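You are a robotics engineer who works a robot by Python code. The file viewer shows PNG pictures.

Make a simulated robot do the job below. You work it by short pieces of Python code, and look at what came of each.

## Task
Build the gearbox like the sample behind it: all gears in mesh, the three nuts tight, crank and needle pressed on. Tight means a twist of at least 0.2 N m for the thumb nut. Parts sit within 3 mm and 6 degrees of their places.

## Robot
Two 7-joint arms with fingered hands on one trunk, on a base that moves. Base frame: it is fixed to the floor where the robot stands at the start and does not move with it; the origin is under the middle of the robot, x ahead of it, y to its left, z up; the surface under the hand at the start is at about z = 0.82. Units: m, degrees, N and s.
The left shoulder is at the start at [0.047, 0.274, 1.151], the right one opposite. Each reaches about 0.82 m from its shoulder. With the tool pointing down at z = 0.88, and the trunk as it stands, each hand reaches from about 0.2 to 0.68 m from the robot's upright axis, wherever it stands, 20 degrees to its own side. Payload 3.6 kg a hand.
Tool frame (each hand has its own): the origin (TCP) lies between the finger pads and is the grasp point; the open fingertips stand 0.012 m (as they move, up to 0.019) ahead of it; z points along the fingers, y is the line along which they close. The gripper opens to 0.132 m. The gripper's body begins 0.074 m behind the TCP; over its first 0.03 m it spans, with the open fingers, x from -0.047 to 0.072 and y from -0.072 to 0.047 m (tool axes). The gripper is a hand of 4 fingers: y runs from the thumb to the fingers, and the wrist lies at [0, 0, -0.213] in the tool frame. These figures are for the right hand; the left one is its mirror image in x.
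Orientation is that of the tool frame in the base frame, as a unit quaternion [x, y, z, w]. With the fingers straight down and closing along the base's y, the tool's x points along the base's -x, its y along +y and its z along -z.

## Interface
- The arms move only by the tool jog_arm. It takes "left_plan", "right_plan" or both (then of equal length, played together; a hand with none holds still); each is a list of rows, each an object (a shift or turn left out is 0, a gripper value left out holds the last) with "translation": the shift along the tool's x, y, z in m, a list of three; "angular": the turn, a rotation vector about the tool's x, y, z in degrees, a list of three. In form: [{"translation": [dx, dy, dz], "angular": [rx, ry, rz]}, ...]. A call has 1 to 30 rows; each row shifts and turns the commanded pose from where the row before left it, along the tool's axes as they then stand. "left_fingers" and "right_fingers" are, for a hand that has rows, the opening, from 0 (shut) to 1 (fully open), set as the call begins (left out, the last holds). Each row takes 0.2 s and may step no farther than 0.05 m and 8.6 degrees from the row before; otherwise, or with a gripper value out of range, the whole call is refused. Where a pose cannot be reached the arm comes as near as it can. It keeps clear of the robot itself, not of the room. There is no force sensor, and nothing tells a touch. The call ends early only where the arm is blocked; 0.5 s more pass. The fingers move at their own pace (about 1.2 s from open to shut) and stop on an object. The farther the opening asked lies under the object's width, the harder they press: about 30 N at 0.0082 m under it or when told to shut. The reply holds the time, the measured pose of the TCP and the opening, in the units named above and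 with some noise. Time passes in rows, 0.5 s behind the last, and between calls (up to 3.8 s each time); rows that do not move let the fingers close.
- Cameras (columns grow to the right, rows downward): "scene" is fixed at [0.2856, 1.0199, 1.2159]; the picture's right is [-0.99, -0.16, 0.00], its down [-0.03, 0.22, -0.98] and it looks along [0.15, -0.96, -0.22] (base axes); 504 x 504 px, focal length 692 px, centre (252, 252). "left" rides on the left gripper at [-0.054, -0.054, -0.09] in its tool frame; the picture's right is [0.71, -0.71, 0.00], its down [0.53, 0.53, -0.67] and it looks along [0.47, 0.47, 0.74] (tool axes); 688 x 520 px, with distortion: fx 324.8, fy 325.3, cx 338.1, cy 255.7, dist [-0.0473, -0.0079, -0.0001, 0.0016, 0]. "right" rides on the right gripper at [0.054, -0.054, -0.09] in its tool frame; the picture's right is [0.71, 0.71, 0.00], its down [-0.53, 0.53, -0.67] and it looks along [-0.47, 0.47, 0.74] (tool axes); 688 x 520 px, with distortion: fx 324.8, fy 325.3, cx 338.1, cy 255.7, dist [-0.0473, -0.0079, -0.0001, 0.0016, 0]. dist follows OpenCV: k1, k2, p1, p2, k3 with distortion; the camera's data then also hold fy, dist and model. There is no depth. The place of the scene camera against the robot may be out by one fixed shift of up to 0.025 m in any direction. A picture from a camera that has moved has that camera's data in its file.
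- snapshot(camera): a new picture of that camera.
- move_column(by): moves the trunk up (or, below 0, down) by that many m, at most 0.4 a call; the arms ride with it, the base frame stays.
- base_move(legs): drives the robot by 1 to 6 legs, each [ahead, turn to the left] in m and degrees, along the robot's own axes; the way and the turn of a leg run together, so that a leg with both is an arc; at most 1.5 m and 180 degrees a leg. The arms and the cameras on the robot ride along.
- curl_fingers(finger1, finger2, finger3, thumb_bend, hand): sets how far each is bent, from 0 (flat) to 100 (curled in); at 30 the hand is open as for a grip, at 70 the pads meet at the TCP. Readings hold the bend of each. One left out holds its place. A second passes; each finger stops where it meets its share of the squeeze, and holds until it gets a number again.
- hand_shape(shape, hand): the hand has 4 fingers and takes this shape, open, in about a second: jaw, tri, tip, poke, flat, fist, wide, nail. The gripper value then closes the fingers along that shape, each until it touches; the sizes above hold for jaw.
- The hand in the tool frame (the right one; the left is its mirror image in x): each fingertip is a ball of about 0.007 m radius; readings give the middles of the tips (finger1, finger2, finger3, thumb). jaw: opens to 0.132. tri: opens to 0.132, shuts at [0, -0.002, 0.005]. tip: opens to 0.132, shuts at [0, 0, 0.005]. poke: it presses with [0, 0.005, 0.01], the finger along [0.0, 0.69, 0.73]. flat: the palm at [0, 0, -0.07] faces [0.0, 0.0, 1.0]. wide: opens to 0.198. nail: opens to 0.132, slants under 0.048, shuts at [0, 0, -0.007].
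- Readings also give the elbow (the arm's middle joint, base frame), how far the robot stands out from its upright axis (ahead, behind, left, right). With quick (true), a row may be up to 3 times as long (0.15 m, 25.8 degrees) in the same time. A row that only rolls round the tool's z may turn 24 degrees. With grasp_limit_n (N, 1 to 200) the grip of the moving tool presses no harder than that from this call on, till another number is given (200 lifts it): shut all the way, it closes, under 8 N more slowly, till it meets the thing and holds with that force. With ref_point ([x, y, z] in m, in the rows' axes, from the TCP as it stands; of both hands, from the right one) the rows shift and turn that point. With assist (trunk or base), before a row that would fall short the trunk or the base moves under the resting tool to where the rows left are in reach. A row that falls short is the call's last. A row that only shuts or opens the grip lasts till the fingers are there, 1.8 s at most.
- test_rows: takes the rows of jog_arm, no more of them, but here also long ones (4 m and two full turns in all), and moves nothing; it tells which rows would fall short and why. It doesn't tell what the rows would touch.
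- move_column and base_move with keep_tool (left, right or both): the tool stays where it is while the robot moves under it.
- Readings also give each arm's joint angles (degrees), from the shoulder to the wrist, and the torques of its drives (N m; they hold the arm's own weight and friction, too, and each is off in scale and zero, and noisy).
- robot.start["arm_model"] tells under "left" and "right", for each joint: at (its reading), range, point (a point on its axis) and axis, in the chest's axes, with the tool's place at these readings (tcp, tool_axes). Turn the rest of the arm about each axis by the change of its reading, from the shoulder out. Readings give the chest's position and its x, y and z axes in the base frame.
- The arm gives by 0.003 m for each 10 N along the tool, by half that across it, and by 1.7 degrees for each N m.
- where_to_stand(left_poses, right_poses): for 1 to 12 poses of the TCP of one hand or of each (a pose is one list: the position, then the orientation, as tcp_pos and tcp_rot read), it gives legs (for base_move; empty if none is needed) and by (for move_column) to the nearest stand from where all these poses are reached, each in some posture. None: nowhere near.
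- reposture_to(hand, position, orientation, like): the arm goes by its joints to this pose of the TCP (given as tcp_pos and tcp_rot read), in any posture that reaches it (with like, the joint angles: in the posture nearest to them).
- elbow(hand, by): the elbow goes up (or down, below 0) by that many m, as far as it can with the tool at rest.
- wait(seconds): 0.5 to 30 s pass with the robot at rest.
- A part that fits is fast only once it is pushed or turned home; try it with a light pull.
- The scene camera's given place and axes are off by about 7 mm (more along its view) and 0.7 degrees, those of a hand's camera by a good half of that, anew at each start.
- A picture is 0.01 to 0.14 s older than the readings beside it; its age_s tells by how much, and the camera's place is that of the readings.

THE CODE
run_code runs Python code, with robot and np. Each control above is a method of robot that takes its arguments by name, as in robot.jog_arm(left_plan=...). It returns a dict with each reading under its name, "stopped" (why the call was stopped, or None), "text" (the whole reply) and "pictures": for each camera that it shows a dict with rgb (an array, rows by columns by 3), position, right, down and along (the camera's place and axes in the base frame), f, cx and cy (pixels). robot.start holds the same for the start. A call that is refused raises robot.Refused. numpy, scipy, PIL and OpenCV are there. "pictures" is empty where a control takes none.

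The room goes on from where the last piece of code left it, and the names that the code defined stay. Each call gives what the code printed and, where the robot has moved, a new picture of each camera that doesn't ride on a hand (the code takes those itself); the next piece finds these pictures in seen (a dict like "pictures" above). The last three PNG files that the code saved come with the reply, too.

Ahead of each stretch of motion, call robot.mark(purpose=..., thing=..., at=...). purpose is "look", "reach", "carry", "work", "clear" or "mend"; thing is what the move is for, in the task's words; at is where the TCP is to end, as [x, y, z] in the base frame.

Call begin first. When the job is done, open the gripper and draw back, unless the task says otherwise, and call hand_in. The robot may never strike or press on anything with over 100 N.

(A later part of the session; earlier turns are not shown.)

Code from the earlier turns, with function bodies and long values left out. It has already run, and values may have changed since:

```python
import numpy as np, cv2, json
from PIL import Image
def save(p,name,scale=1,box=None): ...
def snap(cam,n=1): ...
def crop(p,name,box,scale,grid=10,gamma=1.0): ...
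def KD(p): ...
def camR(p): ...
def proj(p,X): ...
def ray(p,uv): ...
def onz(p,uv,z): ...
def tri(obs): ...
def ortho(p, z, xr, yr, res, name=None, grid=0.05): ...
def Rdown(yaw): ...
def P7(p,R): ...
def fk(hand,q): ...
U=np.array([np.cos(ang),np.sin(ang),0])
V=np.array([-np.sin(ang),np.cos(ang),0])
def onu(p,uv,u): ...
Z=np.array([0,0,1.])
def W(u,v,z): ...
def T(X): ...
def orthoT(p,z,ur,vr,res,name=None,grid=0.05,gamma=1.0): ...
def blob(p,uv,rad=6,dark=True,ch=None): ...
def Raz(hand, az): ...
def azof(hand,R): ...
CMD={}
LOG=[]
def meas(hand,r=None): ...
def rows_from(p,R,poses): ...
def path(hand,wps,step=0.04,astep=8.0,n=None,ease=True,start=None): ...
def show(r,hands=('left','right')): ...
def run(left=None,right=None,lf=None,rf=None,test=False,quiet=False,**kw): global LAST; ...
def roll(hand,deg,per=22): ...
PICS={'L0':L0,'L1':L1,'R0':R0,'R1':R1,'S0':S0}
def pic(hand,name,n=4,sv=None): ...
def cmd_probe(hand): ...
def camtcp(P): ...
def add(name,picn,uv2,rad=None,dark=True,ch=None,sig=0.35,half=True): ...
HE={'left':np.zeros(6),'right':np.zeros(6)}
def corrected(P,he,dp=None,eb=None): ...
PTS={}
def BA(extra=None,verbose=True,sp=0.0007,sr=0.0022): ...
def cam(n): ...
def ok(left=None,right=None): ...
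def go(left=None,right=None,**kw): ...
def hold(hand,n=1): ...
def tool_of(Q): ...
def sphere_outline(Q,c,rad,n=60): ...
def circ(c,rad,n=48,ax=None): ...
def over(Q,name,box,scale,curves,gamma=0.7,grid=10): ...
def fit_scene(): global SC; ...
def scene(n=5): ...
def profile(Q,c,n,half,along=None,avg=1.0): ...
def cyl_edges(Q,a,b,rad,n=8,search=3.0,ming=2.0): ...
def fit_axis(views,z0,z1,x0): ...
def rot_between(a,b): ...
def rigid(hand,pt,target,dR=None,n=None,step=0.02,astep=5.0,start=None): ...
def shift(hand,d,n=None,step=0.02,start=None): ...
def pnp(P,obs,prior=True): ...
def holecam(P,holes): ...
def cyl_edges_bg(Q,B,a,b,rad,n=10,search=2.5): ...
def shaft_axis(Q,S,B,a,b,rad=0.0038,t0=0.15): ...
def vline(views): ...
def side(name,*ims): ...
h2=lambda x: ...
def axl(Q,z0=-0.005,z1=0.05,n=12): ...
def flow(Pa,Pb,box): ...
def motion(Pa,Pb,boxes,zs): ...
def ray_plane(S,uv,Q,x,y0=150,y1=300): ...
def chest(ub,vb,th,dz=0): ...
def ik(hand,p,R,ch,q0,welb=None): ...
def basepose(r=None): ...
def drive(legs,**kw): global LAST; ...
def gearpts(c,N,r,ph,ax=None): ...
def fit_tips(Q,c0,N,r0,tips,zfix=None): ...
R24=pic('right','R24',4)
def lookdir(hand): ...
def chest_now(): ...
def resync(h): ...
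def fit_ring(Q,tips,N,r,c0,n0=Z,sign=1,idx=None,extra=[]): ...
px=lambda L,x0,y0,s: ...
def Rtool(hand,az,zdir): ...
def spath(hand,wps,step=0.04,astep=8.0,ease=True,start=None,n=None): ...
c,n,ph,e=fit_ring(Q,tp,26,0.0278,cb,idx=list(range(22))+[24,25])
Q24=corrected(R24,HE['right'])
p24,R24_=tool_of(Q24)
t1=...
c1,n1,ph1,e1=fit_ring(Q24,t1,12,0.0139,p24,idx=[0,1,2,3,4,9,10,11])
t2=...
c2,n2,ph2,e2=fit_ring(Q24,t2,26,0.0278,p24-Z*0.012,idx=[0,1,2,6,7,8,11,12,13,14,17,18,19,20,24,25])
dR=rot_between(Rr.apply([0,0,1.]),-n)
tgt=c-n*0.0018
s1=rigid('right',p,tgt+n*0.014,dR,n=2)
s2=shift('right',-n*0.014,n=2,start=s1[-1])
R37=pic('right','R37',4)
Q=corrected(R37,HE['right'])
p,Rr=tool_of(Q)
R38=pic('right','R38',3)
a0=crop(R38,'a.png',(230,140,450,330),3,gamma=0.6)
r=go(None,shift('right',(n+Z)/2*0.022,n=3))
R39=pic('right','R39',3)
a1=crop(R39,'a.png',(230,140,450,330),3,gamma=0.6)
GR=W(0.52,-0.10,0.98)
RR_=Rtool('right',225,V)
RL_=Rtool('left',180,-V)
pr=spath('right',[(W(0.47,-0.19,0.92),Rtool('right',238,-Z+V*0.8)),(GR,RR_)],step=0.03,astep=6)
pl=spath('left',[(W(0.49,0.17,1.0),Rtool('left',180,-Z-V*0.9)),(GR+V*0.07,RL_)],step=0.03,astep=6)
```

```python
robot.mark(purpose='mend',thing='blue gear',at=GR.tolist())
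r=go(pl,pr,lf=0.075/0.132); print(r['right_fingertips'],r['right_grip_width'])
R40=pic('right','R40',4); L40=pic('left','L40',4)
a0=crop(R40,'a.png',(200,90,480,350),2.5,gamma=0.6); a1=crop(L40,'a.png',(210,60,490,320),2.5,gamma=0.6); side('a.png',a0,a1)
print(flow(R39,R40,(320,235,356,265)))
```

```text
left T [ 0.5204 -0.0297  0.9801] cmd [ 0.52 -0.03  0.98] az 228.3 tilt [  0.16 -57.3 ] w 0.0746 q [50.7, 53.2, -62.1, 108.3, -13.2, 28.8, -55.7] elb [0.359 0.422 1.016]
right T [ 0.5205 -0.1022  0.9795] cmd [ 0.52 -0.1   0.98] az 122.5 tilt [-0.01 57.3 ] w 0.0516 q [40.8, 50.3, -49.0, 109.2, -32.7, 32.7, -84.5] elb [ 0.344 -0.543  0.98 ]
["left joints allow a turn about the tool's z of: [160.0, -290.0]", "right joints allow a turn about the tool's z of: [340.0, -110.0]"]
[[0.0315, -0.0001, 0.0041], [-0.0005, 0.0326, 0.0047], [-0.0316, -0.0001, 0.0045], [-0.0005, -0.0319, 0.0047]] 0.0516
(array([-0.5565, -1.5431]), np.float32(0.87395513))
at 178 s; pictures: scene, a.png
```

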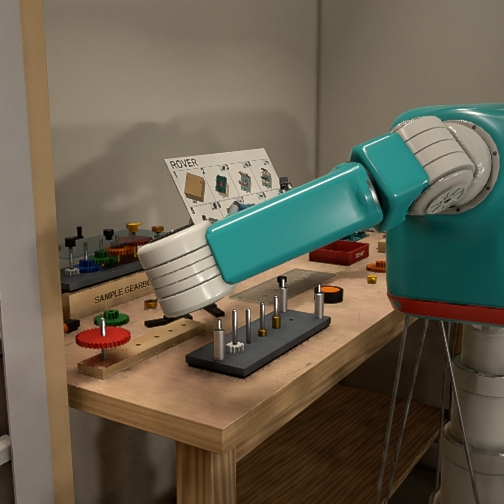

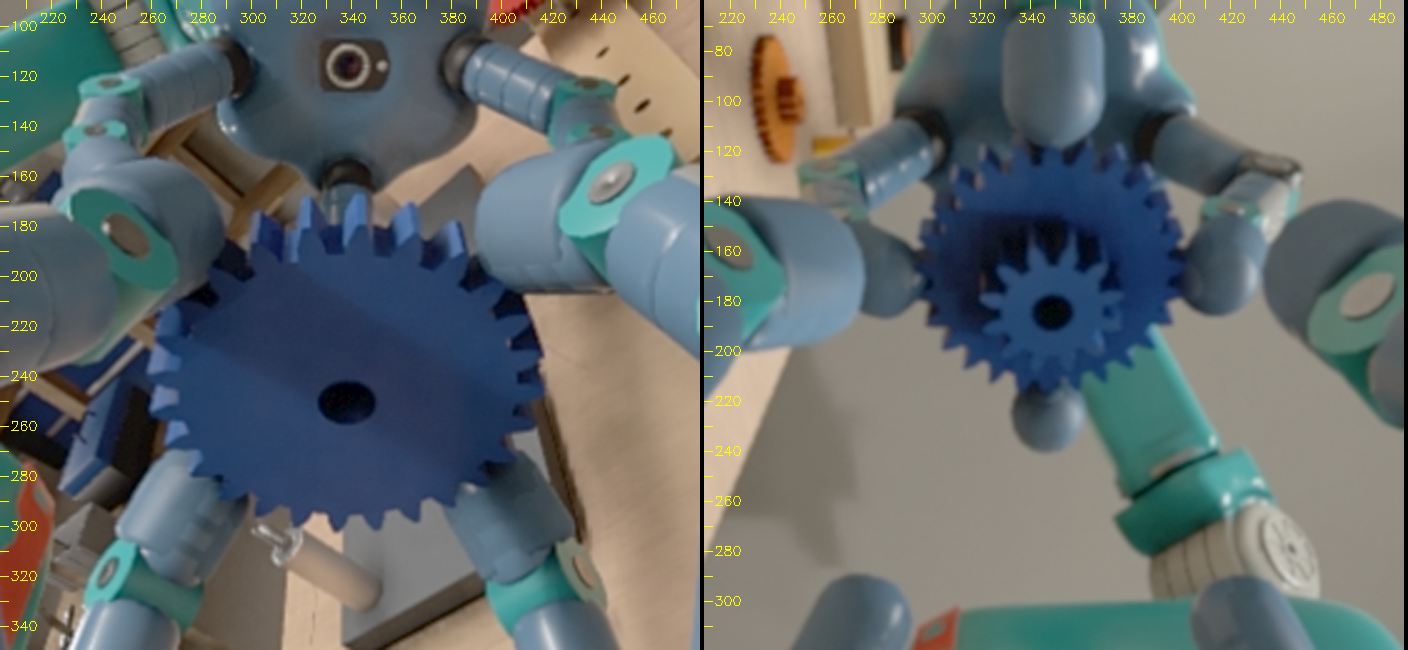

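```python
r=go(shift('left',-V*0.0675,step=0.02),lf=0.068/0.132)
R41=pic('right','R41',4); L41=pic('left','L41',4)
Q=corrected(L41,HE['left']); p,Rr=tool_of(Q); zt=Rr.apply([0,0,1.])
a0=crop(R41,'a.png',(200,110,480,350),2.5,gamma=0.6); a1=over(Q,'a.png',(230,130,470,350),4,[circ(p+zt*-0.001,0.0278,78,np.array([0,1e-4,0])+zt) if False else p+Rr.apply(np.c_[0.0278*np.cos(np.linspace(0,6.28,78)),0.0278*np.sin(np.linspace(0,6.28,78)),np.full(78,-0.001)]),axl(Q,-0.013,-0.001,3)],gamma=0.6); side('a.png',a0,a1)
print(flow(R40,R41,(320,235,356,265)))
```

```text
left T [ 0.5184 -0.0959  0.9795] cmd [ 0.52   -0.0975  0.98  ] az 228.1 tilt [  0.02 -57.3 ] w 0.0679 q [55.7, 43.7, -66.1, 105.7, -15.9, 20.9, -53.6] elb [0.391 0.377 1.009]
["left joints allow a turn about the tool's z of: [160.0, -300.0]"]
(array([-0.001 , -0.0109]), np.float32(0.9960894))
at 180 s; pictures: scene, a.png
```

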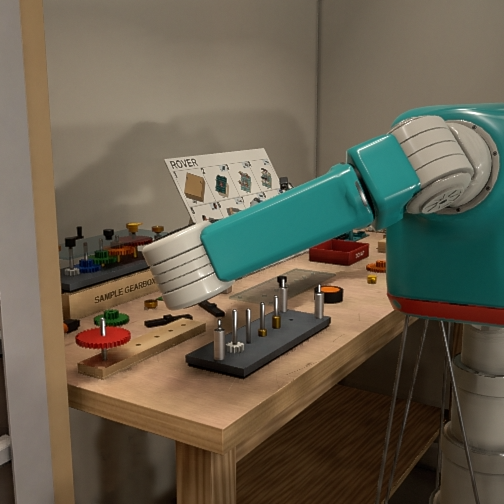

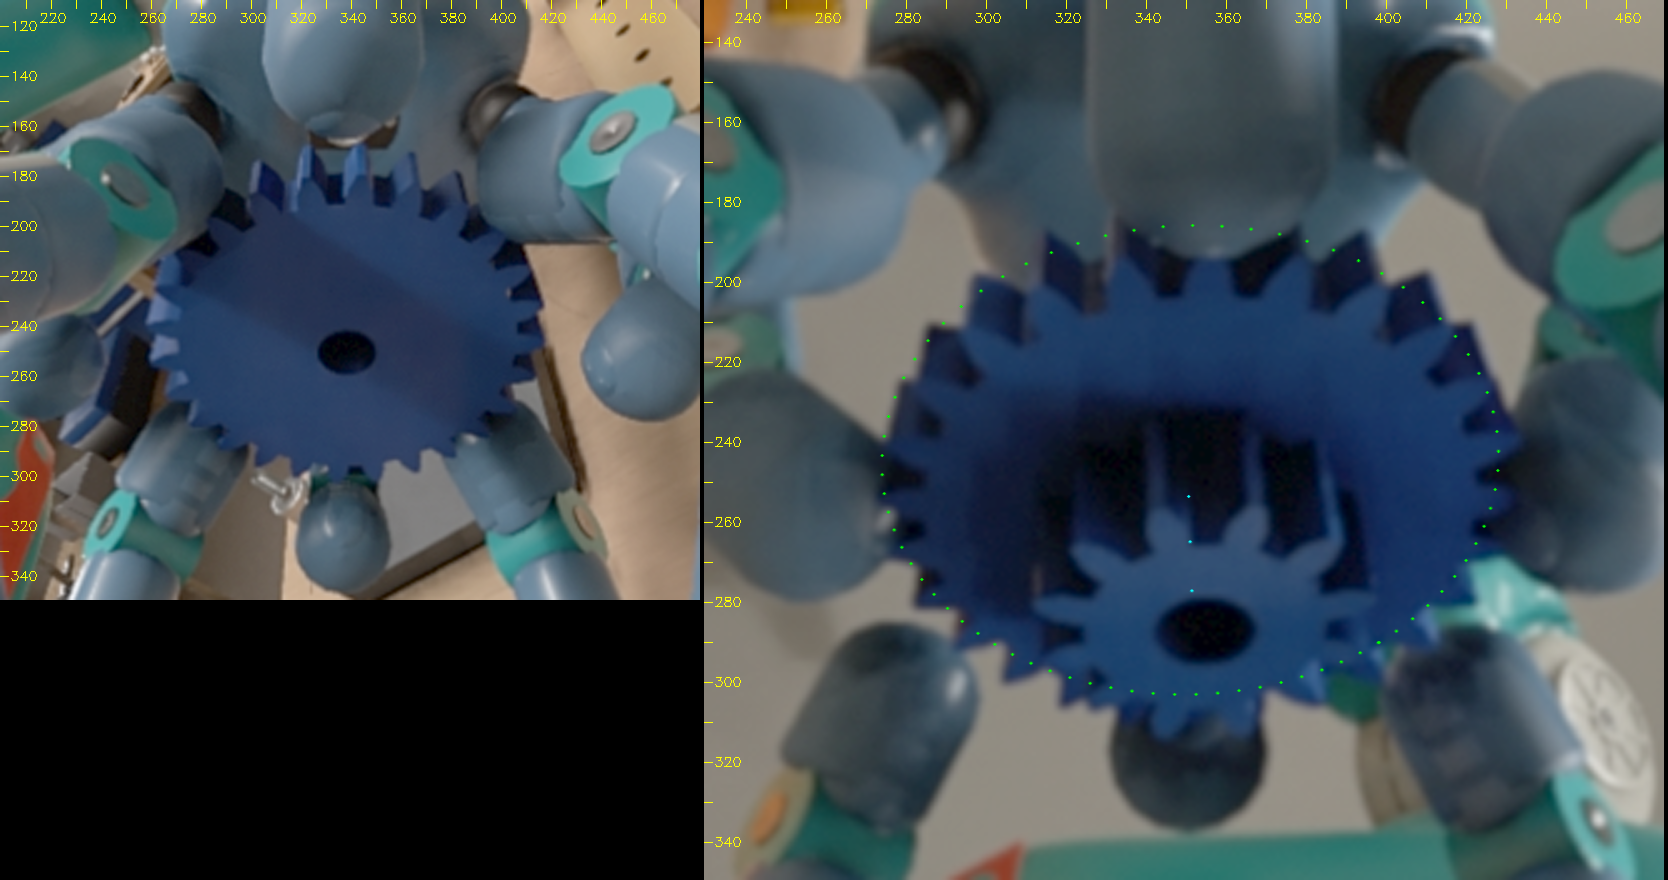

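```python
r=go(shift('left',Z*0.0012-V*0.0015-U*0.0003),quiet=True)
r=run(hold('left',1),lf=0.051/0.132); print(r['left_fingertips'],r['left_grip_width'])
L42=pic('left','L42',3); a0=crop(L42,'a.png',(230,130,470,350),3,gamma=0.6); side('a.png',a0)
print(r['right_fingertips'],r['right_grip_width'])
```

```text
left T [ 0.5192 -0.097   0.9793] cmd [ 0.5197 -0.099   0.9812] az 228.1 tilt [  0.02 -57.3 ] w 0.0435 q [55.9, 43.5, -66.1, 105.6, -15.9, 20.7, -53.5] elb [0.394 0.376 1.011]
["left joints allow a turn about the tool's z of: [160.0, -290.0]"]
[[-0.0236, -0.0004, 0.0031], [0.0001, 0.0216, 0.0032], [0.0209, 0.0011, 0.002], [0.0004, -0.0261, 0.0036]] 0.0435
[[0.025, 0.0, 0.0048], [0.0001, 0.0248, 0.0036], [-0.025, -0.0001, 0.0042], [0.0009, -0.0274, 0.0044]] 0.0452
at 183 s; pictures: scene, a.png
```

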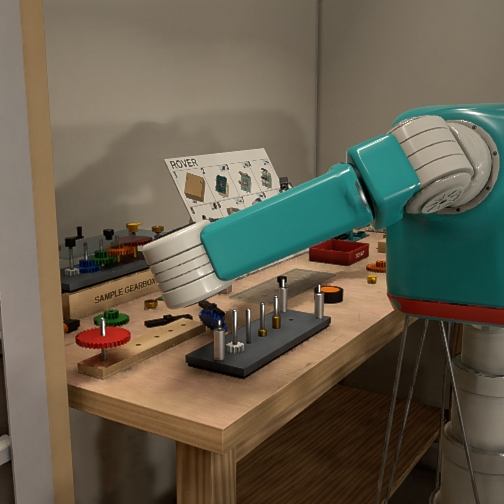

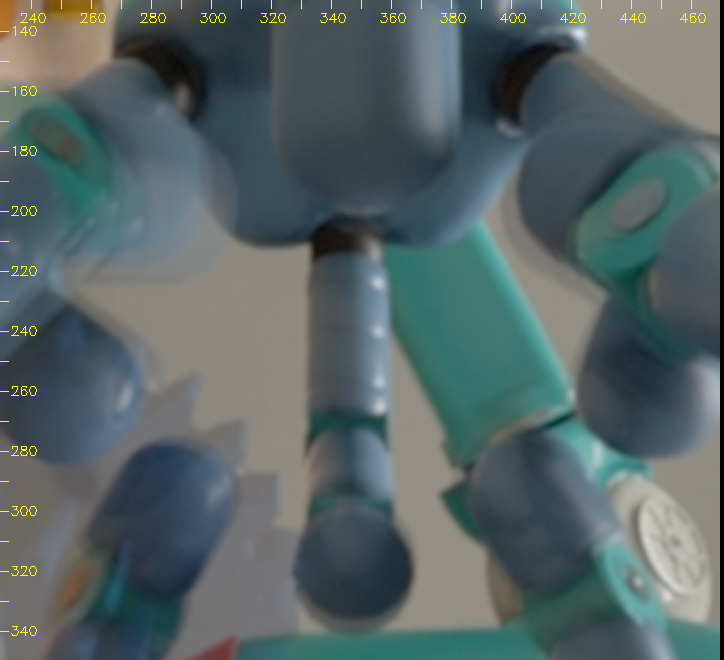

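```python
S=scene(3)
Pl=pic('left','l_fall2'); Pr=pic('right','r_fall2')
Image.fromarray(S['rgb']).resize((1512,1512),Image.LANCZOS).save('s.png')
```

```text
at 183 s; pictures: s.png
```

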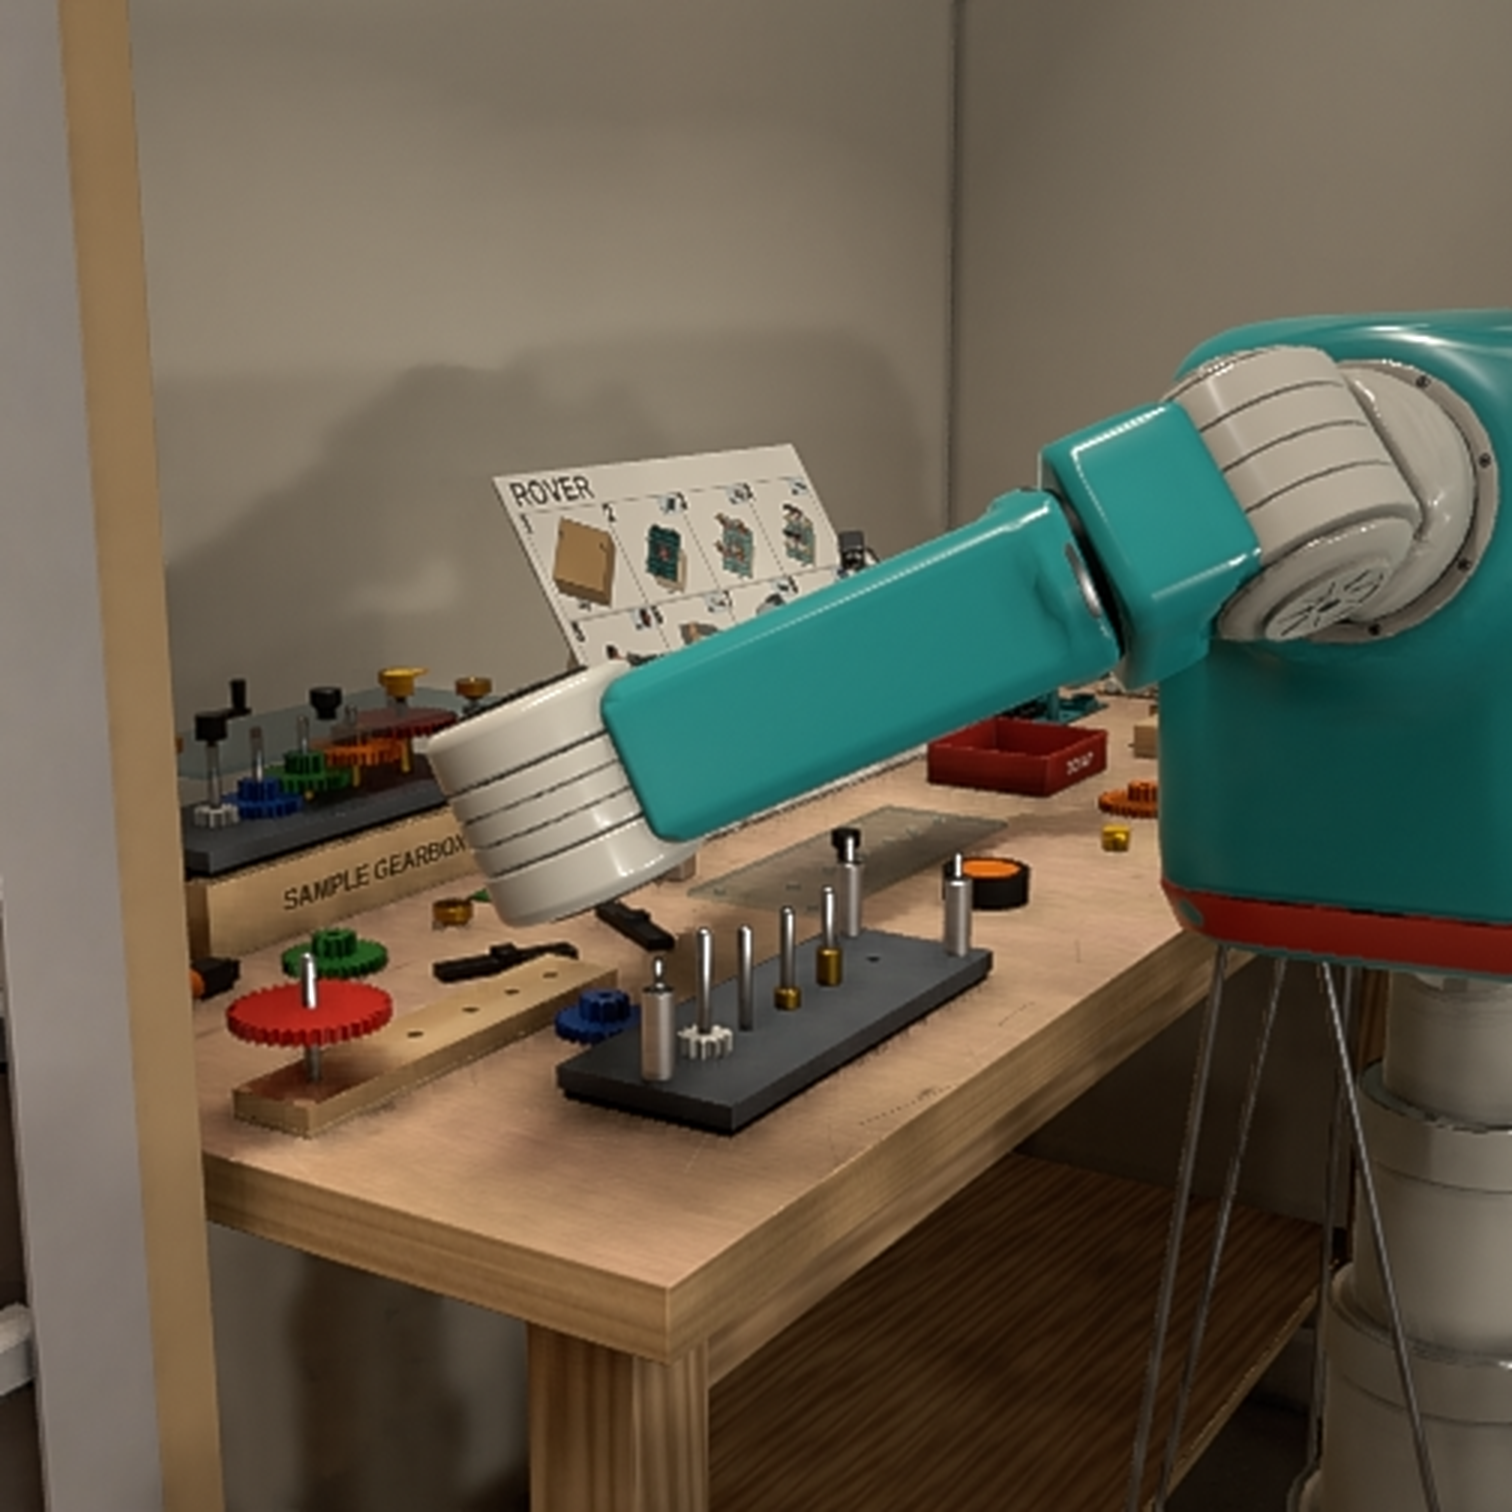

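```python
a=crop(S,'a.png',(160,290,260,380),12,gamma=0.7)
save(Pl,'l.png',2); save(Pr,'r.png',2)
print(T(onz(S,(202,331.5),0.8215+0.020+0.003)))
print({k:T(v).round(4) for k,v in PTS.items()})
```

```text
[0.5177 0.1806 0.8445]
{'h1': array([0.4284, 0.2207, 0.8433]), 'h2': array([0.4282, 0.1827, 0.8433]), 'h3': array([0.4281, 0.1407, 0.8431]), 'h4': array([0.4277, 0.0946, 0.8433]), 'h5': array([0.4274, 0.0447, 0.8435]), 'sha': array([0.5726, 0.1589, 0.8944]), 'shb': array([0.5727, 0.1943, 0.8939]), 'shc': array([0.5731, 0.2291, 0.895 ]), 'shw': array([0.5732, 0.2744, 0.9035]), 'stN': array([0.3911, 0.009 , 0.9024]), 'nut2': array([0.6737, 0.2591, 0.8375]), 'pilA': array([0.3745, 0.3158, 0.8689]), 'green': array([0.724 , 0.1725, 0.8459]), 'orange': array([ 0.4535, -0.4509,  0.8456]), 'needle': array([ 0.426 , -0.3245,  0.8405]), 'spS': array([ 0.4683, -0.5724,  0.8367]), 'spL': array([ 0.3961, -0.5411,  0.8559]), 'nut3': array([ 0.5717, -0.8038,  0.8325]), 'tc2': array([ 0.5205, -0.343 ,  0.8277]), 'tc3': array([ 0.5209, -0.0588,  0.8282]), 'tc4': array([ 0.6245, -0.0576,  0.8275]), 'corner': array([0.3195, 0.4136, 0.8258]), 't0': array([ 0.5728, -0.327 ,  0.8268]), 't1': array([ 0.5724, -0.2872,  0.8277]), 't2': array([ 0.5727, -0.249 ,  0.8274]), 't3': array([ 0.573 , -0.2069,  0.8268]), 't5': array([ 0.5724, -0.111 ,  0.8284]), 'tc1': array([ 0.6242, -0.3422,  0.8276]), 'wheel': array([ 0.4502, -0.1588,  0.8453]), 'bar1': array([0.5789, 0.0548, 0.8555]), 'bar2': array([0.6034, 0.0927, 0.8353]), 'rk1': array([0.5974, 0.1284, 0.8388]), 'pc1': array([ 0.4786, -0.008 ,  0.8423]), 'pc2': array([ 0.3761, -0.0076,  0.8434]), 'pc3': array([0.3783, 0.2749, 0.8445]), 'pc4': array([0.4799, 0.2755, 0.8415]), 'stF': array([0.463 , 0.0083, 0.9023]), 'spM': array([0.4491, 0.3597, 0.8446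]), 'shr': array([0.5735, 0.3487, 0.9041]), 'stL': array([0.4287, 0.2607, 0.9028]), 'pilC': array([ 0.6248, -0.3975,  0.8681]), 'jp1': array([ 0.4861, -0.6295,  0.8658]), 'jc1': array([ 0.5323, -0.6256,  0.826 ]), 'ch1': array([ 0.637 , -0.6215,  0.827 ]), 'blue': array([ 0.8386, -0.7162,  0.846 ]), 'pilB': array([0.7339, 0.3485, 0.8722]), 'nut1': array([0.7213, 0.0676, 0.8368])}
at 183 s; pictures: a.png, l.png, r.png
```

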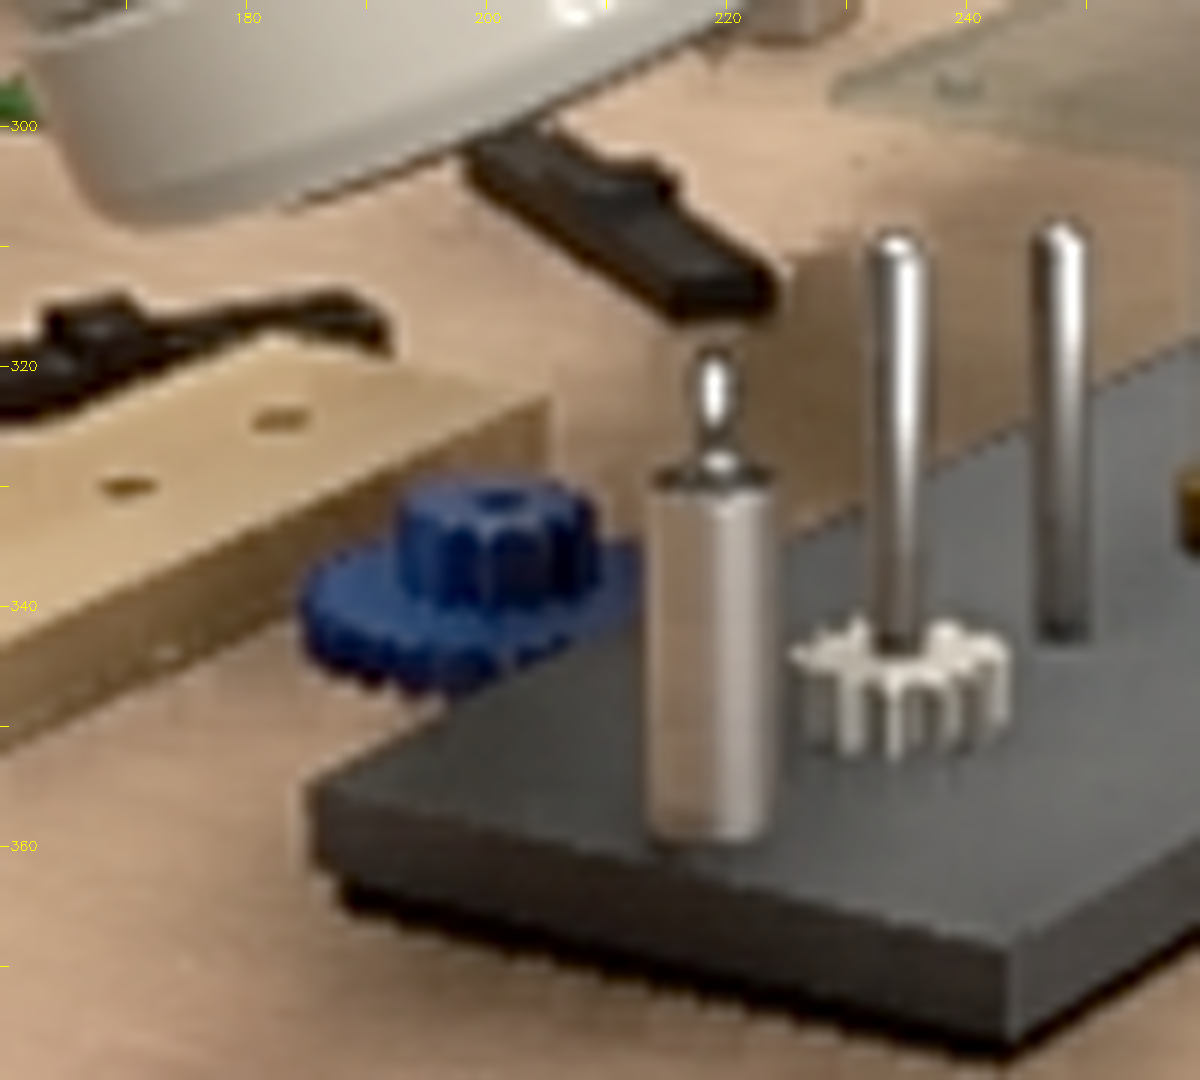

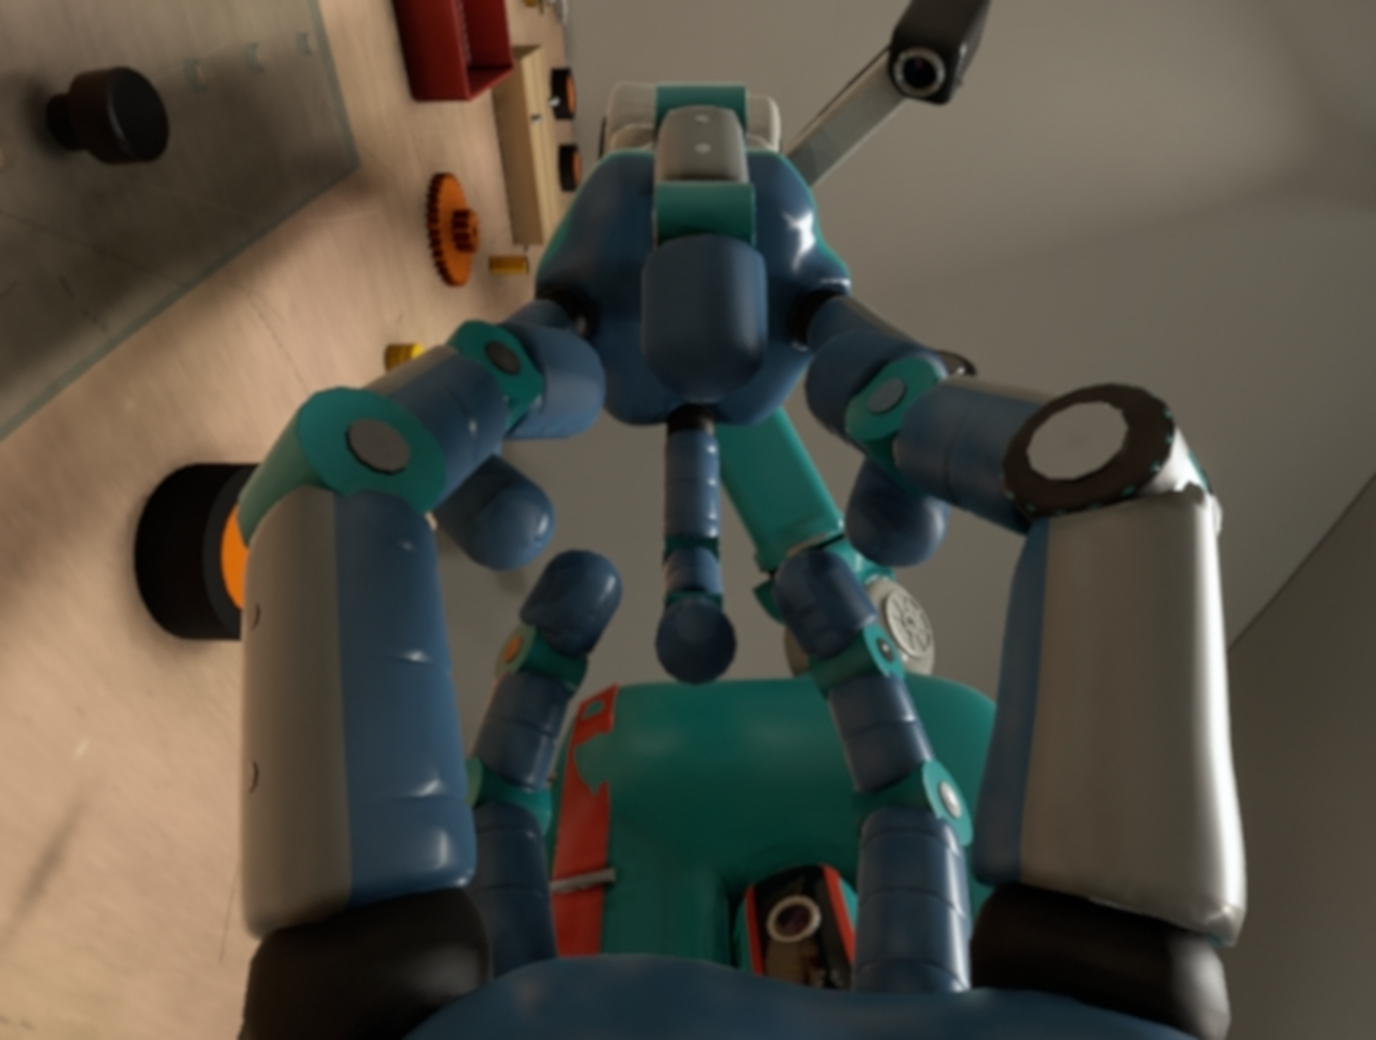

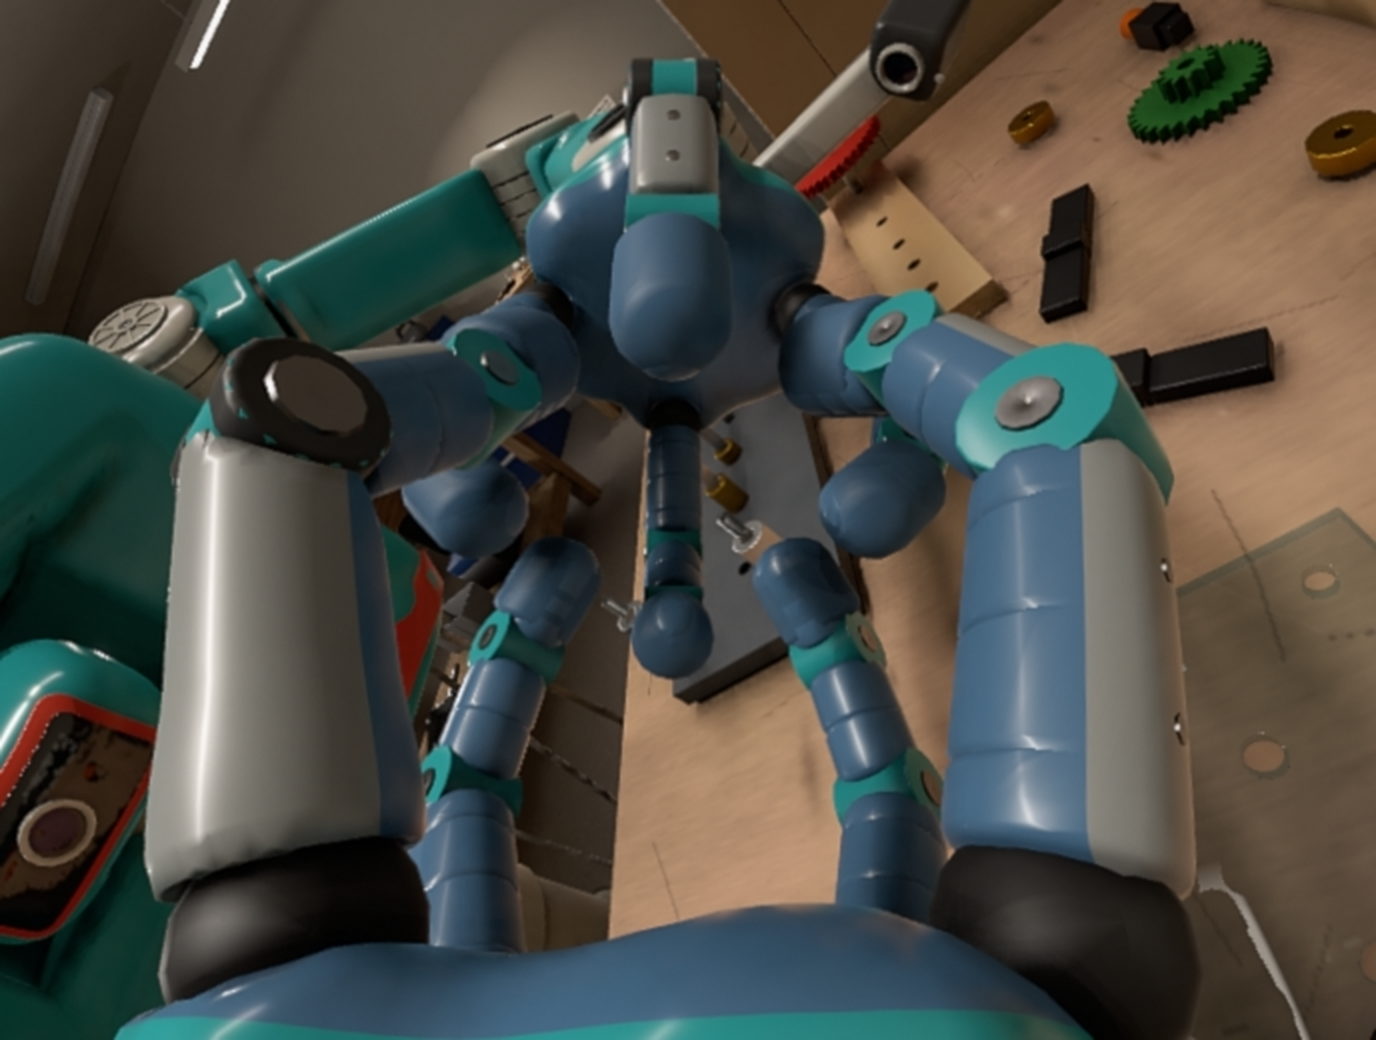

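```python
for i,(a,r) in enumerate(LOG):
    for h in ('left','right'):
        if h+'_plan' in a:
            ft=np.array(r[h+'_fingertips'])
            print(i,'t%.1f'%r['t'],h[0],'n',len(a[h+'_plan']),'ask',None if h+'_fingers' not in a else round(a[h+'_fingers']*0.132,4),'w',r[h+'_grip_width'],'z',T(np.array(r[h+'_tcp_pos']))[2].round(4),'tipz',(ft[:,2]*1e3).round(1),'r',(np.hypot(ft[:,0],ft[:,1])*1e3).round(1),'bend',r[h+'_bend'])
```

```text
66 z 0.8985 tipz [4.  3.5 4.  3.8] r [7.6 8.2 8.  6.5] bend [70.0, 69.0, 70.0, 68.0]
29 t46.7 l n 8 ask None w 0.0052 z 0.9162 tipz [4.5 4.6 5.  3.8] r [8.7 9.3 8.3 6.5] bend [70.0, 69.0, 69.0, 68.0]
30 t47.9 l n 4 ask None w 0.0053 z 0.9045 tipz [4.5 4.6 5.2 3.8] r [8.7 9.3 8.3 6.5] bend [70.0, 69.0, 69.0, 68.0]
31 t49.0 l n 3 ask None w 0.0052 z 0.8986 tipz [4.5 4.2 5.2 3.8] r [8.7 8.7 7.8 6.5] bend [70.0, 69.0, 69.0, 68.0]
32 t50.3 l n 4 ask 0.0343 w 0.0349 z 0.9295 tipz [4.3 5.1 4.8 4.4] r [23.9 22.5 22.5 22.4] bend [60.0, 60.0, 60.0, 59.0]
33 t52.1 l n 7 ask None w 0.0356 z 0.842 tipz [4.3 5.3 4.8 4.4] r [23.9 25.1 22.5 22.4] bend [60.0, 60.0, 60.0, 59.0]
34 t52.9 l n 1 ask None w 0.0356 z 0.8388 tipz [4.3 5.3 4.8 4.4] r [23.9 25.1 22.5 22.4] bend [60.0, 60.0, 60.0, 59.0]
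35 t54.4 l n 1 ask 0.009 w 0.015 z 0.8388 tipz [3.2 3.4 3.1 3.6] r [11.  10.3  9.7 10.2] bend [69.0, 69.0, 69.0, 66.0]
36 t57.3 l n 12 ask None w 0.0147 z 0.9162 tipz [3.2 3.4 4.  3.6] r [11.  10.3 10.2 10.2] bend [69.0, 69.0, 69.0, 66.0]
37 t58.2 l n 3 ask None w 0.0147 z 0.9051 tipz [3.2 3.4 4.  3.6] r [11.  10.3 10.2 10.2] bend [69.0, 69.0, 69.0, 66.0]
38 t59.5 l n 4 ask None w 0.0148 z 0.8559 tipz [3.2 3.4 4.  3.6] r [11.  10.3 10.2 10.2] bend [69.0, 69.0, 69.0, 66.0]
39 t61.9 l n 5 ask 0.0356 w 0.0362 z 0.9286 tipz [5.2 4.2 5.6 4.3] r [23.5 23.6 23.4 23.9] bend [60.0, 60.0, 60.0, 59.0]
40 t64.2 l n 9 ask None w 0.0361 z 0.8585 tipz [5.2 4.2 5.6 4.3] r [23.5 23.6 23.4 23.9] bend [60.0, 60.0, 60.0, 59.0]
41 t64.8 l n 1 ask None w 0.0361 z 0.8611 tipz [5.2 4.2 5.6 4.3] r [23.5 23.6 23.4 23.9] bend [60.0, 60.0, 60.0, 59.0]
42 t66.1 l n 1 ask 0.011 w 0.0154 z 0.861 tipz [2.9 3.9 4.1 3.1] r [10.8 10.4 10.8 11.2] bend [68.0, 68.0, 69.0, 66.0]
43 t68.1 l n 8 ask None w 0.0155 z 0.9421 tipz [2.9 3.9 4.1 3.1] r [10.8 10.4 10.8 11.2] bend [68.0, 68.0, 68.0, 66.0]
44 t69.2 l n 3 ask None w 0.0155 z 0.9308 tipz [2.9 3.9 4.1 3.1] r [10.8 10.4 10.8 11.2] bend [68.0, 68.0, 68.0, 66.0]
45 t70.6 l n 5 ask None w 0.0154 z 0.8778 tipz [2.9 3.9 4.1 3.1] r [10.8 10.4 10.8 11.2] bend [68.0, 68.0, 68.0, 66.0]
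46 t73.8 l n 9 ask 0.0396 w 0.0396 z 0.9741 tipz [5.7 5.  5.3 5.6] r [25.9 26.2 25.7 25.7] bend [58.0, 58.0, 58.0, 58.0]
47 t75.9 r n 8 ask 0.0343 w 0.0369 z 0.8668 tipz [3.8 3.9 3.5 4. ] r [20.3 20.  19.5 25.9] bend [62.0, 62.0, 62.0, 57.0]
48 t76.9 r n 3 ask None w 0.0331 z 0.8366 tipz [4.5 5.1 4.3 5.3] r [22.6 22.9 22.7 23.4] bend [60.0, 60.0, 60.0, 60.0]
49 t77.4 r n 1 ask None w 0.0331 z 0.8355 tipz [4.5 5.1 4.3 5.3] r [22.6 22.9 22.7 23.4] bend [60.0, 60.0, 60.0, 60.0]
50 t77.9 r n 1 ask None w 0.0331 z 0.8337 tipz [4.5 5.1 4.3 5.3] r [22.6 22.9 22.7 23.4] bend [60.0, 60.0, 60.0, 60.0]
51 t78.4 r n 1 ask None w 0.0331 z 0.8336 tipz [4.5 5.1 4.3 5.3] r [22.6 22.9 22.7 23.4] bend [60.0, 60.0, 60.0, 60.0]
52 t79.4 r n 1 ask 0.0105 w 0.0226 z 0.8342 tipz [1.2 0.9 1.  0.5] r [ 8.8  7.8 10.5 10.8] bend [71.0, 71.0, 70.0, 64.0]
53 t80.5 r n 3 ask None w 0.0223 z 0.8545 tipz [1.2 0.9 1.  1.1] r [ 8.8  7.8 10.5  9.6] bend [71.0, 71.0, 70.0, 64.0]
54 t85.2 r n 21 ask None w 0.0222 z 0.9124 tipz [1.2 0.9 0.3 1.1] r [8.8 7.8 8.5 9.6] bend [71.0, 71.0, 71.0, 64.0]
55 t86.9 r n 4 ask None w 0.0222 z 0.9075 tipz [ 1.2  0.9  0.3 -0.4] r [ 8.8  7.8  8.5 10. ] bend [71.0, 71.0, 71.0, 64.0]
56 t87.7 r n 3 ask None w 0.0222 z 0.9025 tipz [ 1.2  0.9  0.3 -0.4] r [ 8.8  7.8  8.5 10. ] bend [71.0, 71.0, 71.0, 64.0]
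57 t88.6 r n 2 ask 0.021 w 0.0208 z 0.9029 tipz [2.3 0.9 2.  2.5] r [ 9.1  7.8 10.6 12. ] bend [70.0, 71.0, 70.0, 64.0]
58 t90.1 r n 2 ask 0.03 w 0.0289 z 0.9011 tipz [4.5 4.9 5.2 5. ] r [20.6 20.1 19.7 21.1] bend [62.0, 62.0, 62.0, 61.0]
59 t91.6 r n 4 ask None w 0.0299 z 0.9027 tipz [5.2 5.  5.5 5.7] r [22.  22.1 21.9 22.9] bend [61.0, 61.0, 61.0, 61.0]
60 t92.2 r n 1 ask None w 0.0299 z 0.9004 tipz [5.2 5.  5.5 5.7] r [22.  22.1 21.9 22.9] bend [61.0, 61.0, 61.0, 61.0]
61 t93.4 r n 3 ask 0.016 w 0.016 z 0.9005 tipz [5.1 5.1 5.3 5.1] r [14.4 13.4 13.3 15.8] bend [66.0, 65.0, 66.0, 65.0]
62 t94.3 r n 2 ask 0.0356 w 0.0358 z 0.9224 tipz [5.2 5.  5.1 5.1] r [24.9 23.8 23.5 25.5] bend [59.0, 59.0, 60.0, 59.0]
63 t98.4 r n 15 ask None w 0.0359 z 0.8935 tipz [5.2 5.  5.1 5.1] r [24.9 23.8 23.5 25.5] bend [59.0, 59.0, 60.0, 59.0]
64 t99.4 r n 3 ask None w 0.0359 z 0.8587 tipz [5.2 5.  5.1 5.1] r [24.9 23.8 23.5 25.5] bend [59.0, 59.0, 60.0, 59.0]
65 t100.7 r n 1 ask 0.0115 w 0.0165 z 0.8585 tipz [2.7 2.8 3.7 4.3] r [11.8 10.8 11.3 11.1] bend [69.0, 69.0, 69.0, 66.0]
66 t104.4 r n 16 ask None w 0.0164 z 0.9397 tipz [2.7 2.8 3.7 4.3] r [11.8 10.8 11.3 11.1] bend [69.0, 69.0, 69.0, 66.0]
67 t105.7 r n 4 ask None w 0.0164 z 0.9328 tipz [2.7 2.8 3.7 4.3] r [11.8 10.8 11.3 11.1] bend [69.0, 69.0, 69.0, 66.0]
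68 t106.6 r n 2 ask None w 0.0164 z 0.9248 tipz [2.7 2.8 3.7 4.3] r [11.8 10.8 11.3 11.1] bend [69.0, 69.0, 69.0, 66.0]
69 t108.1 r n 5 ask None w 0.0164 z 0.8779 tipz [2.7 2.8 3.7 4.3] r [11.8 10.8 11.3 11.1] bend [69.0, 69.0, 69.0, 66.0]
70 t110.6 r n 5 ask 0.0449 w 0.0445 z 0.936 tipz [5.9 5.1 4.9 5.3] r [28.9 28.5 29.  29.3] bend [57.0, 57.0, 57.0, 56.0]
71 t123.8 r n 23 ask 0.0475 w 0.0473 z 0.8936 tipz [5.2 5.2 4.3 4.4] r [31.2 30.8 30.6 30.1] bend [55.0, 55.0, 56.0, 56.0]
72 t124.9 r n 4 ask 0.0422 w 0.042 z 0.8432 tipz [5.1 4.6 5.2 4.6] r [28.  26.7 27.1 27.6] bend [57.0, 58.0, 58.0, 57.0]
73 t125.7 r n 1 ask None w 0.0424 z 0.8428 tipz [5.1 4.6 5.2 4.6] r [28.  26.7 27.1 27.6] bend [57.0, 58.0, 57.0, 57.0]
74 t127.4 r n 1 ask 0.0228 w 0.0243 z 0.8427 tipz [3.8 3.9 4.4 4.8] r [16.9 17.  17.5 17.2] bend [64.0, 64.0, 64.0, 63.0]
75 t128.5 r n 3 ask None w 0.0247 z 0.8727 tipz [3.8 4.3 4.2 4.8] r [16.9 18.6 17.8 17.2] bend [64.0, 64.0, 64.0, 63.0]
76 t132.7 r n 18 ask None w 0.0215 z 0.9481 tipz [1.6 2.3 2.3 2.7] r [10.4 11.7 10.3 11.9] bend [70.0, 68.0, 70.0, 64.0]
77 t144.2 r n 7 ask 0.0356 w 0.0361 z 0.8953 tipz [5.2 4.9 4.8 4.5] r [24.3 24.  24.2 25.4] bend [59.0, 59.0, 59.0, 59.0]
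78 t145.3 r n 3 ask None w 0.0361 z 0.8596 tipz [5.2 4.9 4.8 4.5] r [24.3 24.  24.2 25.4] bend [59.0, 59.0, 59.0, 59.0]
79 t146.6 r n 1 ask 0.012 w 0.0189 z 0.8596 tipz [1.6 3.1 3.  2.6] r [10.9 10.  11.4 12.1] bend [69.0, 70.0, 69.0, 65.0]
80 t150.0 r n 15 ask None w 0.0185 z 0.9721 tipz [1.6 3.1 3.  2.6] r [10.9 10.  11.4 12.1] bend [69.0, 70.0, 69.0, 65.0]
81 t162.4 r n 9 ask None w 0.0186 z 0.9447 tipz [1.6 3.1 3.  3. ] r [10.9 10.  11.4 11.5] bend [69.0, 70.0, 69.0, 65.0]
82 t163.1 r n 2 ask None w 0.0186 z 0.9375 tipz [1.6 3.1 3.  3. ] r [10.9 10.  11.4 11.5] bend [69.0, 70.0, 69.0, 65.0]
83 t164.3 r n 4 ask None w 0.0185 z 0.9287 tipz [2.8 3.1 3.  3. ] r [11.  10.   9.9 11.5] bend [69.0, 70.0, 69.0, 65.0]
84 t165.7 r n 5 ask None w 0.0185 z 0.878 tipz [2.8 3.1 2.4 3. ] r [11.  10.  10.5 11.5] bend [69.0, 70.0, 69.0, 65.0]
85 t168.0 r n 5 ask 0.0449 w 0.0448 z 0.931 tipz [4.7 4.7 6.5 5. ] r [29.1 29.5 28.5 29.6] bend [57.0, 56.0, 56.0, 56.0]
86 t170.7 r n 11 ask 0.068 w 0.0676 z 0.8733 tipz [4.2 5.4 5.9 4.3] r [40.9 41.1 40.2 40. ] bend [50.0, 49.0, 49.0, 50.0]
87 t172.1 r n 4 ask 0.064 w 0.0638 z 0.8425 tipz [4.9 5.2 5.  4.8] r [38.6 37.7 39.1 39. ] bend [51.0, 51.0, 51.0, 51.0]
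88 t173.4 r n 1 ask 0.051 w 0.0518 z 0.8426 tipz [4.1 4.1 4.5 4.7] r [31.5 31.  31.6 31.3] bend [55.0, 55.0, 55.0, 55.0]
89 t174.5 r n 3 ask None w 0.0524 z 0.8646 tipz [4.1 4.7 4.5 4.7] r [31.5 32.6 31.6 31.3] bend [55.0, 55.0, 55.0, 54.0]
90 t178.4 l n 17 ask 0.075 w 0.0746 z 0.9801 tipz [4.6 4.7 4.9 4.8] r [43.8 44.  44.1 44.7] bend [48.0, 47.0, 47.0, 47.0]
90 t178.4 r n 17 ask None w 0.0516 z 0.9795 tipz [4.1 4.7 4.5 4.7] r [31.5 32.6 31.6 31.9] bend [55.0, 55.0, 55.0, 55.0]
91 t179.7 l n 4 ask 0.068 w 0.0679 z 0.9795 tipz [5.  4.9 4.9 5. ] r [41.1 39.7 41.2 41.2] bend [49.0, 50.0, 50.0, 49.0]
92 t180.4 l n 1 ask None w 0.0679 z 0.9795 tipz [5.  4.9 4.9 5. ] r [41.1 39.7 41.2 41.2] bend [49.0, 50.0, 49.0, 49.0]
93 t181.9 l n 1 ask 0.051 w 0.0435 z 0.9793 tipz [3.1 3.2 2.  3.6] r [23.6 21.6 20.9 26.1] bend [61.0, 62.0, 63.0, 57.0]
at 183 s; pictures: none, as the robot has not moved
```

```python
HEN={'left':HE['left'].copy(),'right':HE['right'].copy()}; HEN['left'][1]=-0.0044
print(HE)
def camn(n): 
    P=PICS[n]; return corrected(P,HEN[P['hand']])
RL=CMD['left'][1]; RR=CMD['right'][1]
pl=spath('left',[(W(0.519,-0.055,0.983),RL),(W(0.519,0.08,0.985),Rtool('left',180,-V-1.1*Z)),(W(0.518,0.180,0.895),Raz('left',180))],n=15)
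pr=spath('right',[(W(0.5205,-0.145,0.983),RR),(W(0.495,-0.31,0.98),Rtool('right',202,V-1.1*Z)),(W(0.4535,-0.451,0.895),Raz('right',180))],n=15)
for p in (pl,pr):
    print([ (T(x[0]).round(3).tolist()) for x in p])
t=run(pl,pr,test=True)
```

```text
{'left': array([-0.0038, -0.0016, -0.0012,  0.002 , -0.0068, -0.0025]), 'right': array([ 0.0004,  0.0016,  0.0013,  0.012 , -0.0008, -0.0004])}
[[0.519, -0.08, 0.982], [0.519, -0.047, 0.983], [0.519, -0.022, 0.984], [0.519, -0.001, 0.984], [0.519, 0.019, 0.984], [0.519, 0.037, 0.985], [0.519, 0.054, 0.985], [0.519, 0.072, 0.985], [0.519, 0.09, 0.984], [0.519, 0.107, 0.977], [0.519, 0.125, 0.964], [0.519, 0.141, 0.947], [0.518, 0.157, 0.927], [0.518, 0.173, 0.905], [0.518, 0.18, 0.895]]
[[0.521, -0.121, 0.982], [0.52, -0.157, 0.983], [0.517, -0.185, 0.983], [0.514, -0.211, 0.983], [0.511, -0.234, 0.982], [0.506, -0.257, 0.982], [0.502, -0.279, 0.981], [0.497, -0.301, 0.98], [0.492, -0.325, 0.978], [0.486, -0.349, 0.971], [0.479, -0.372, 0.958], [0.472, -0.395, 0.943], [0.465, -0.418, 0.924], [0.457, -0.441, 0.904], [0.454, -0.451, 0.895]]
every row is in reach
left fingertips at the last pose, as now bent (base frame): [[0.577, -0.021, 0.889], [0.536, -0.004, 0.888], [0.518, -0.046, 0.889], [0.56, -0.063, 0.889]]
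right fingertips at the last pose, as now bent (base frame): [[0.257, -0.622, 0.889], [0.215, -0.605, 0.889], [0.232, -0.563, 0.889], [0.274, -0.581, 0.889]]
at 183 s; pictures: scene
```

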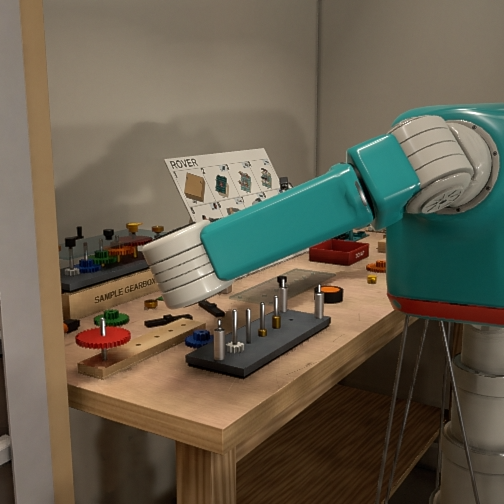

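```python
robot.mark(purpose='mend',thing='blue gear',at=W(0.518,0.180,0.895).tolist())
r=run(pl,pr,lf=0.042/0.132,rf=0.042/0.132)
pic('left','lb1',sv='l.png'); pic('right','ro1',sv='r.png')
```

```text
left T [0.5187 0.1793 0.8949] cmd [0.518 0.18  0.895] az 180.2 tilt [ 0.13 -0.19] w 0.0417 q [116.6, 58.7, -126.3, 116.3, -72.8, 49.1, 17.4] elb [0.389 0.368 1.292]
right T [ 0.4537 -0.4518  0.8946] cmd [ 0.4535 -0.451   0.895 ] az 180.1 tilt [-0.11  0.02] w 0.0427 q [64.7, 96.2, -72.3, 128.0, -87.9, 73.0, 2.6] elb [ 0.246 -0.639  1.19 ]
["left joints allow a turn about the tool's z of: [190.0, -160.0]", "right joints allow a turn about the tool's z of: [170.0, -170.0]"]
at 187 s; pictures: scene, l.png, r.png
```

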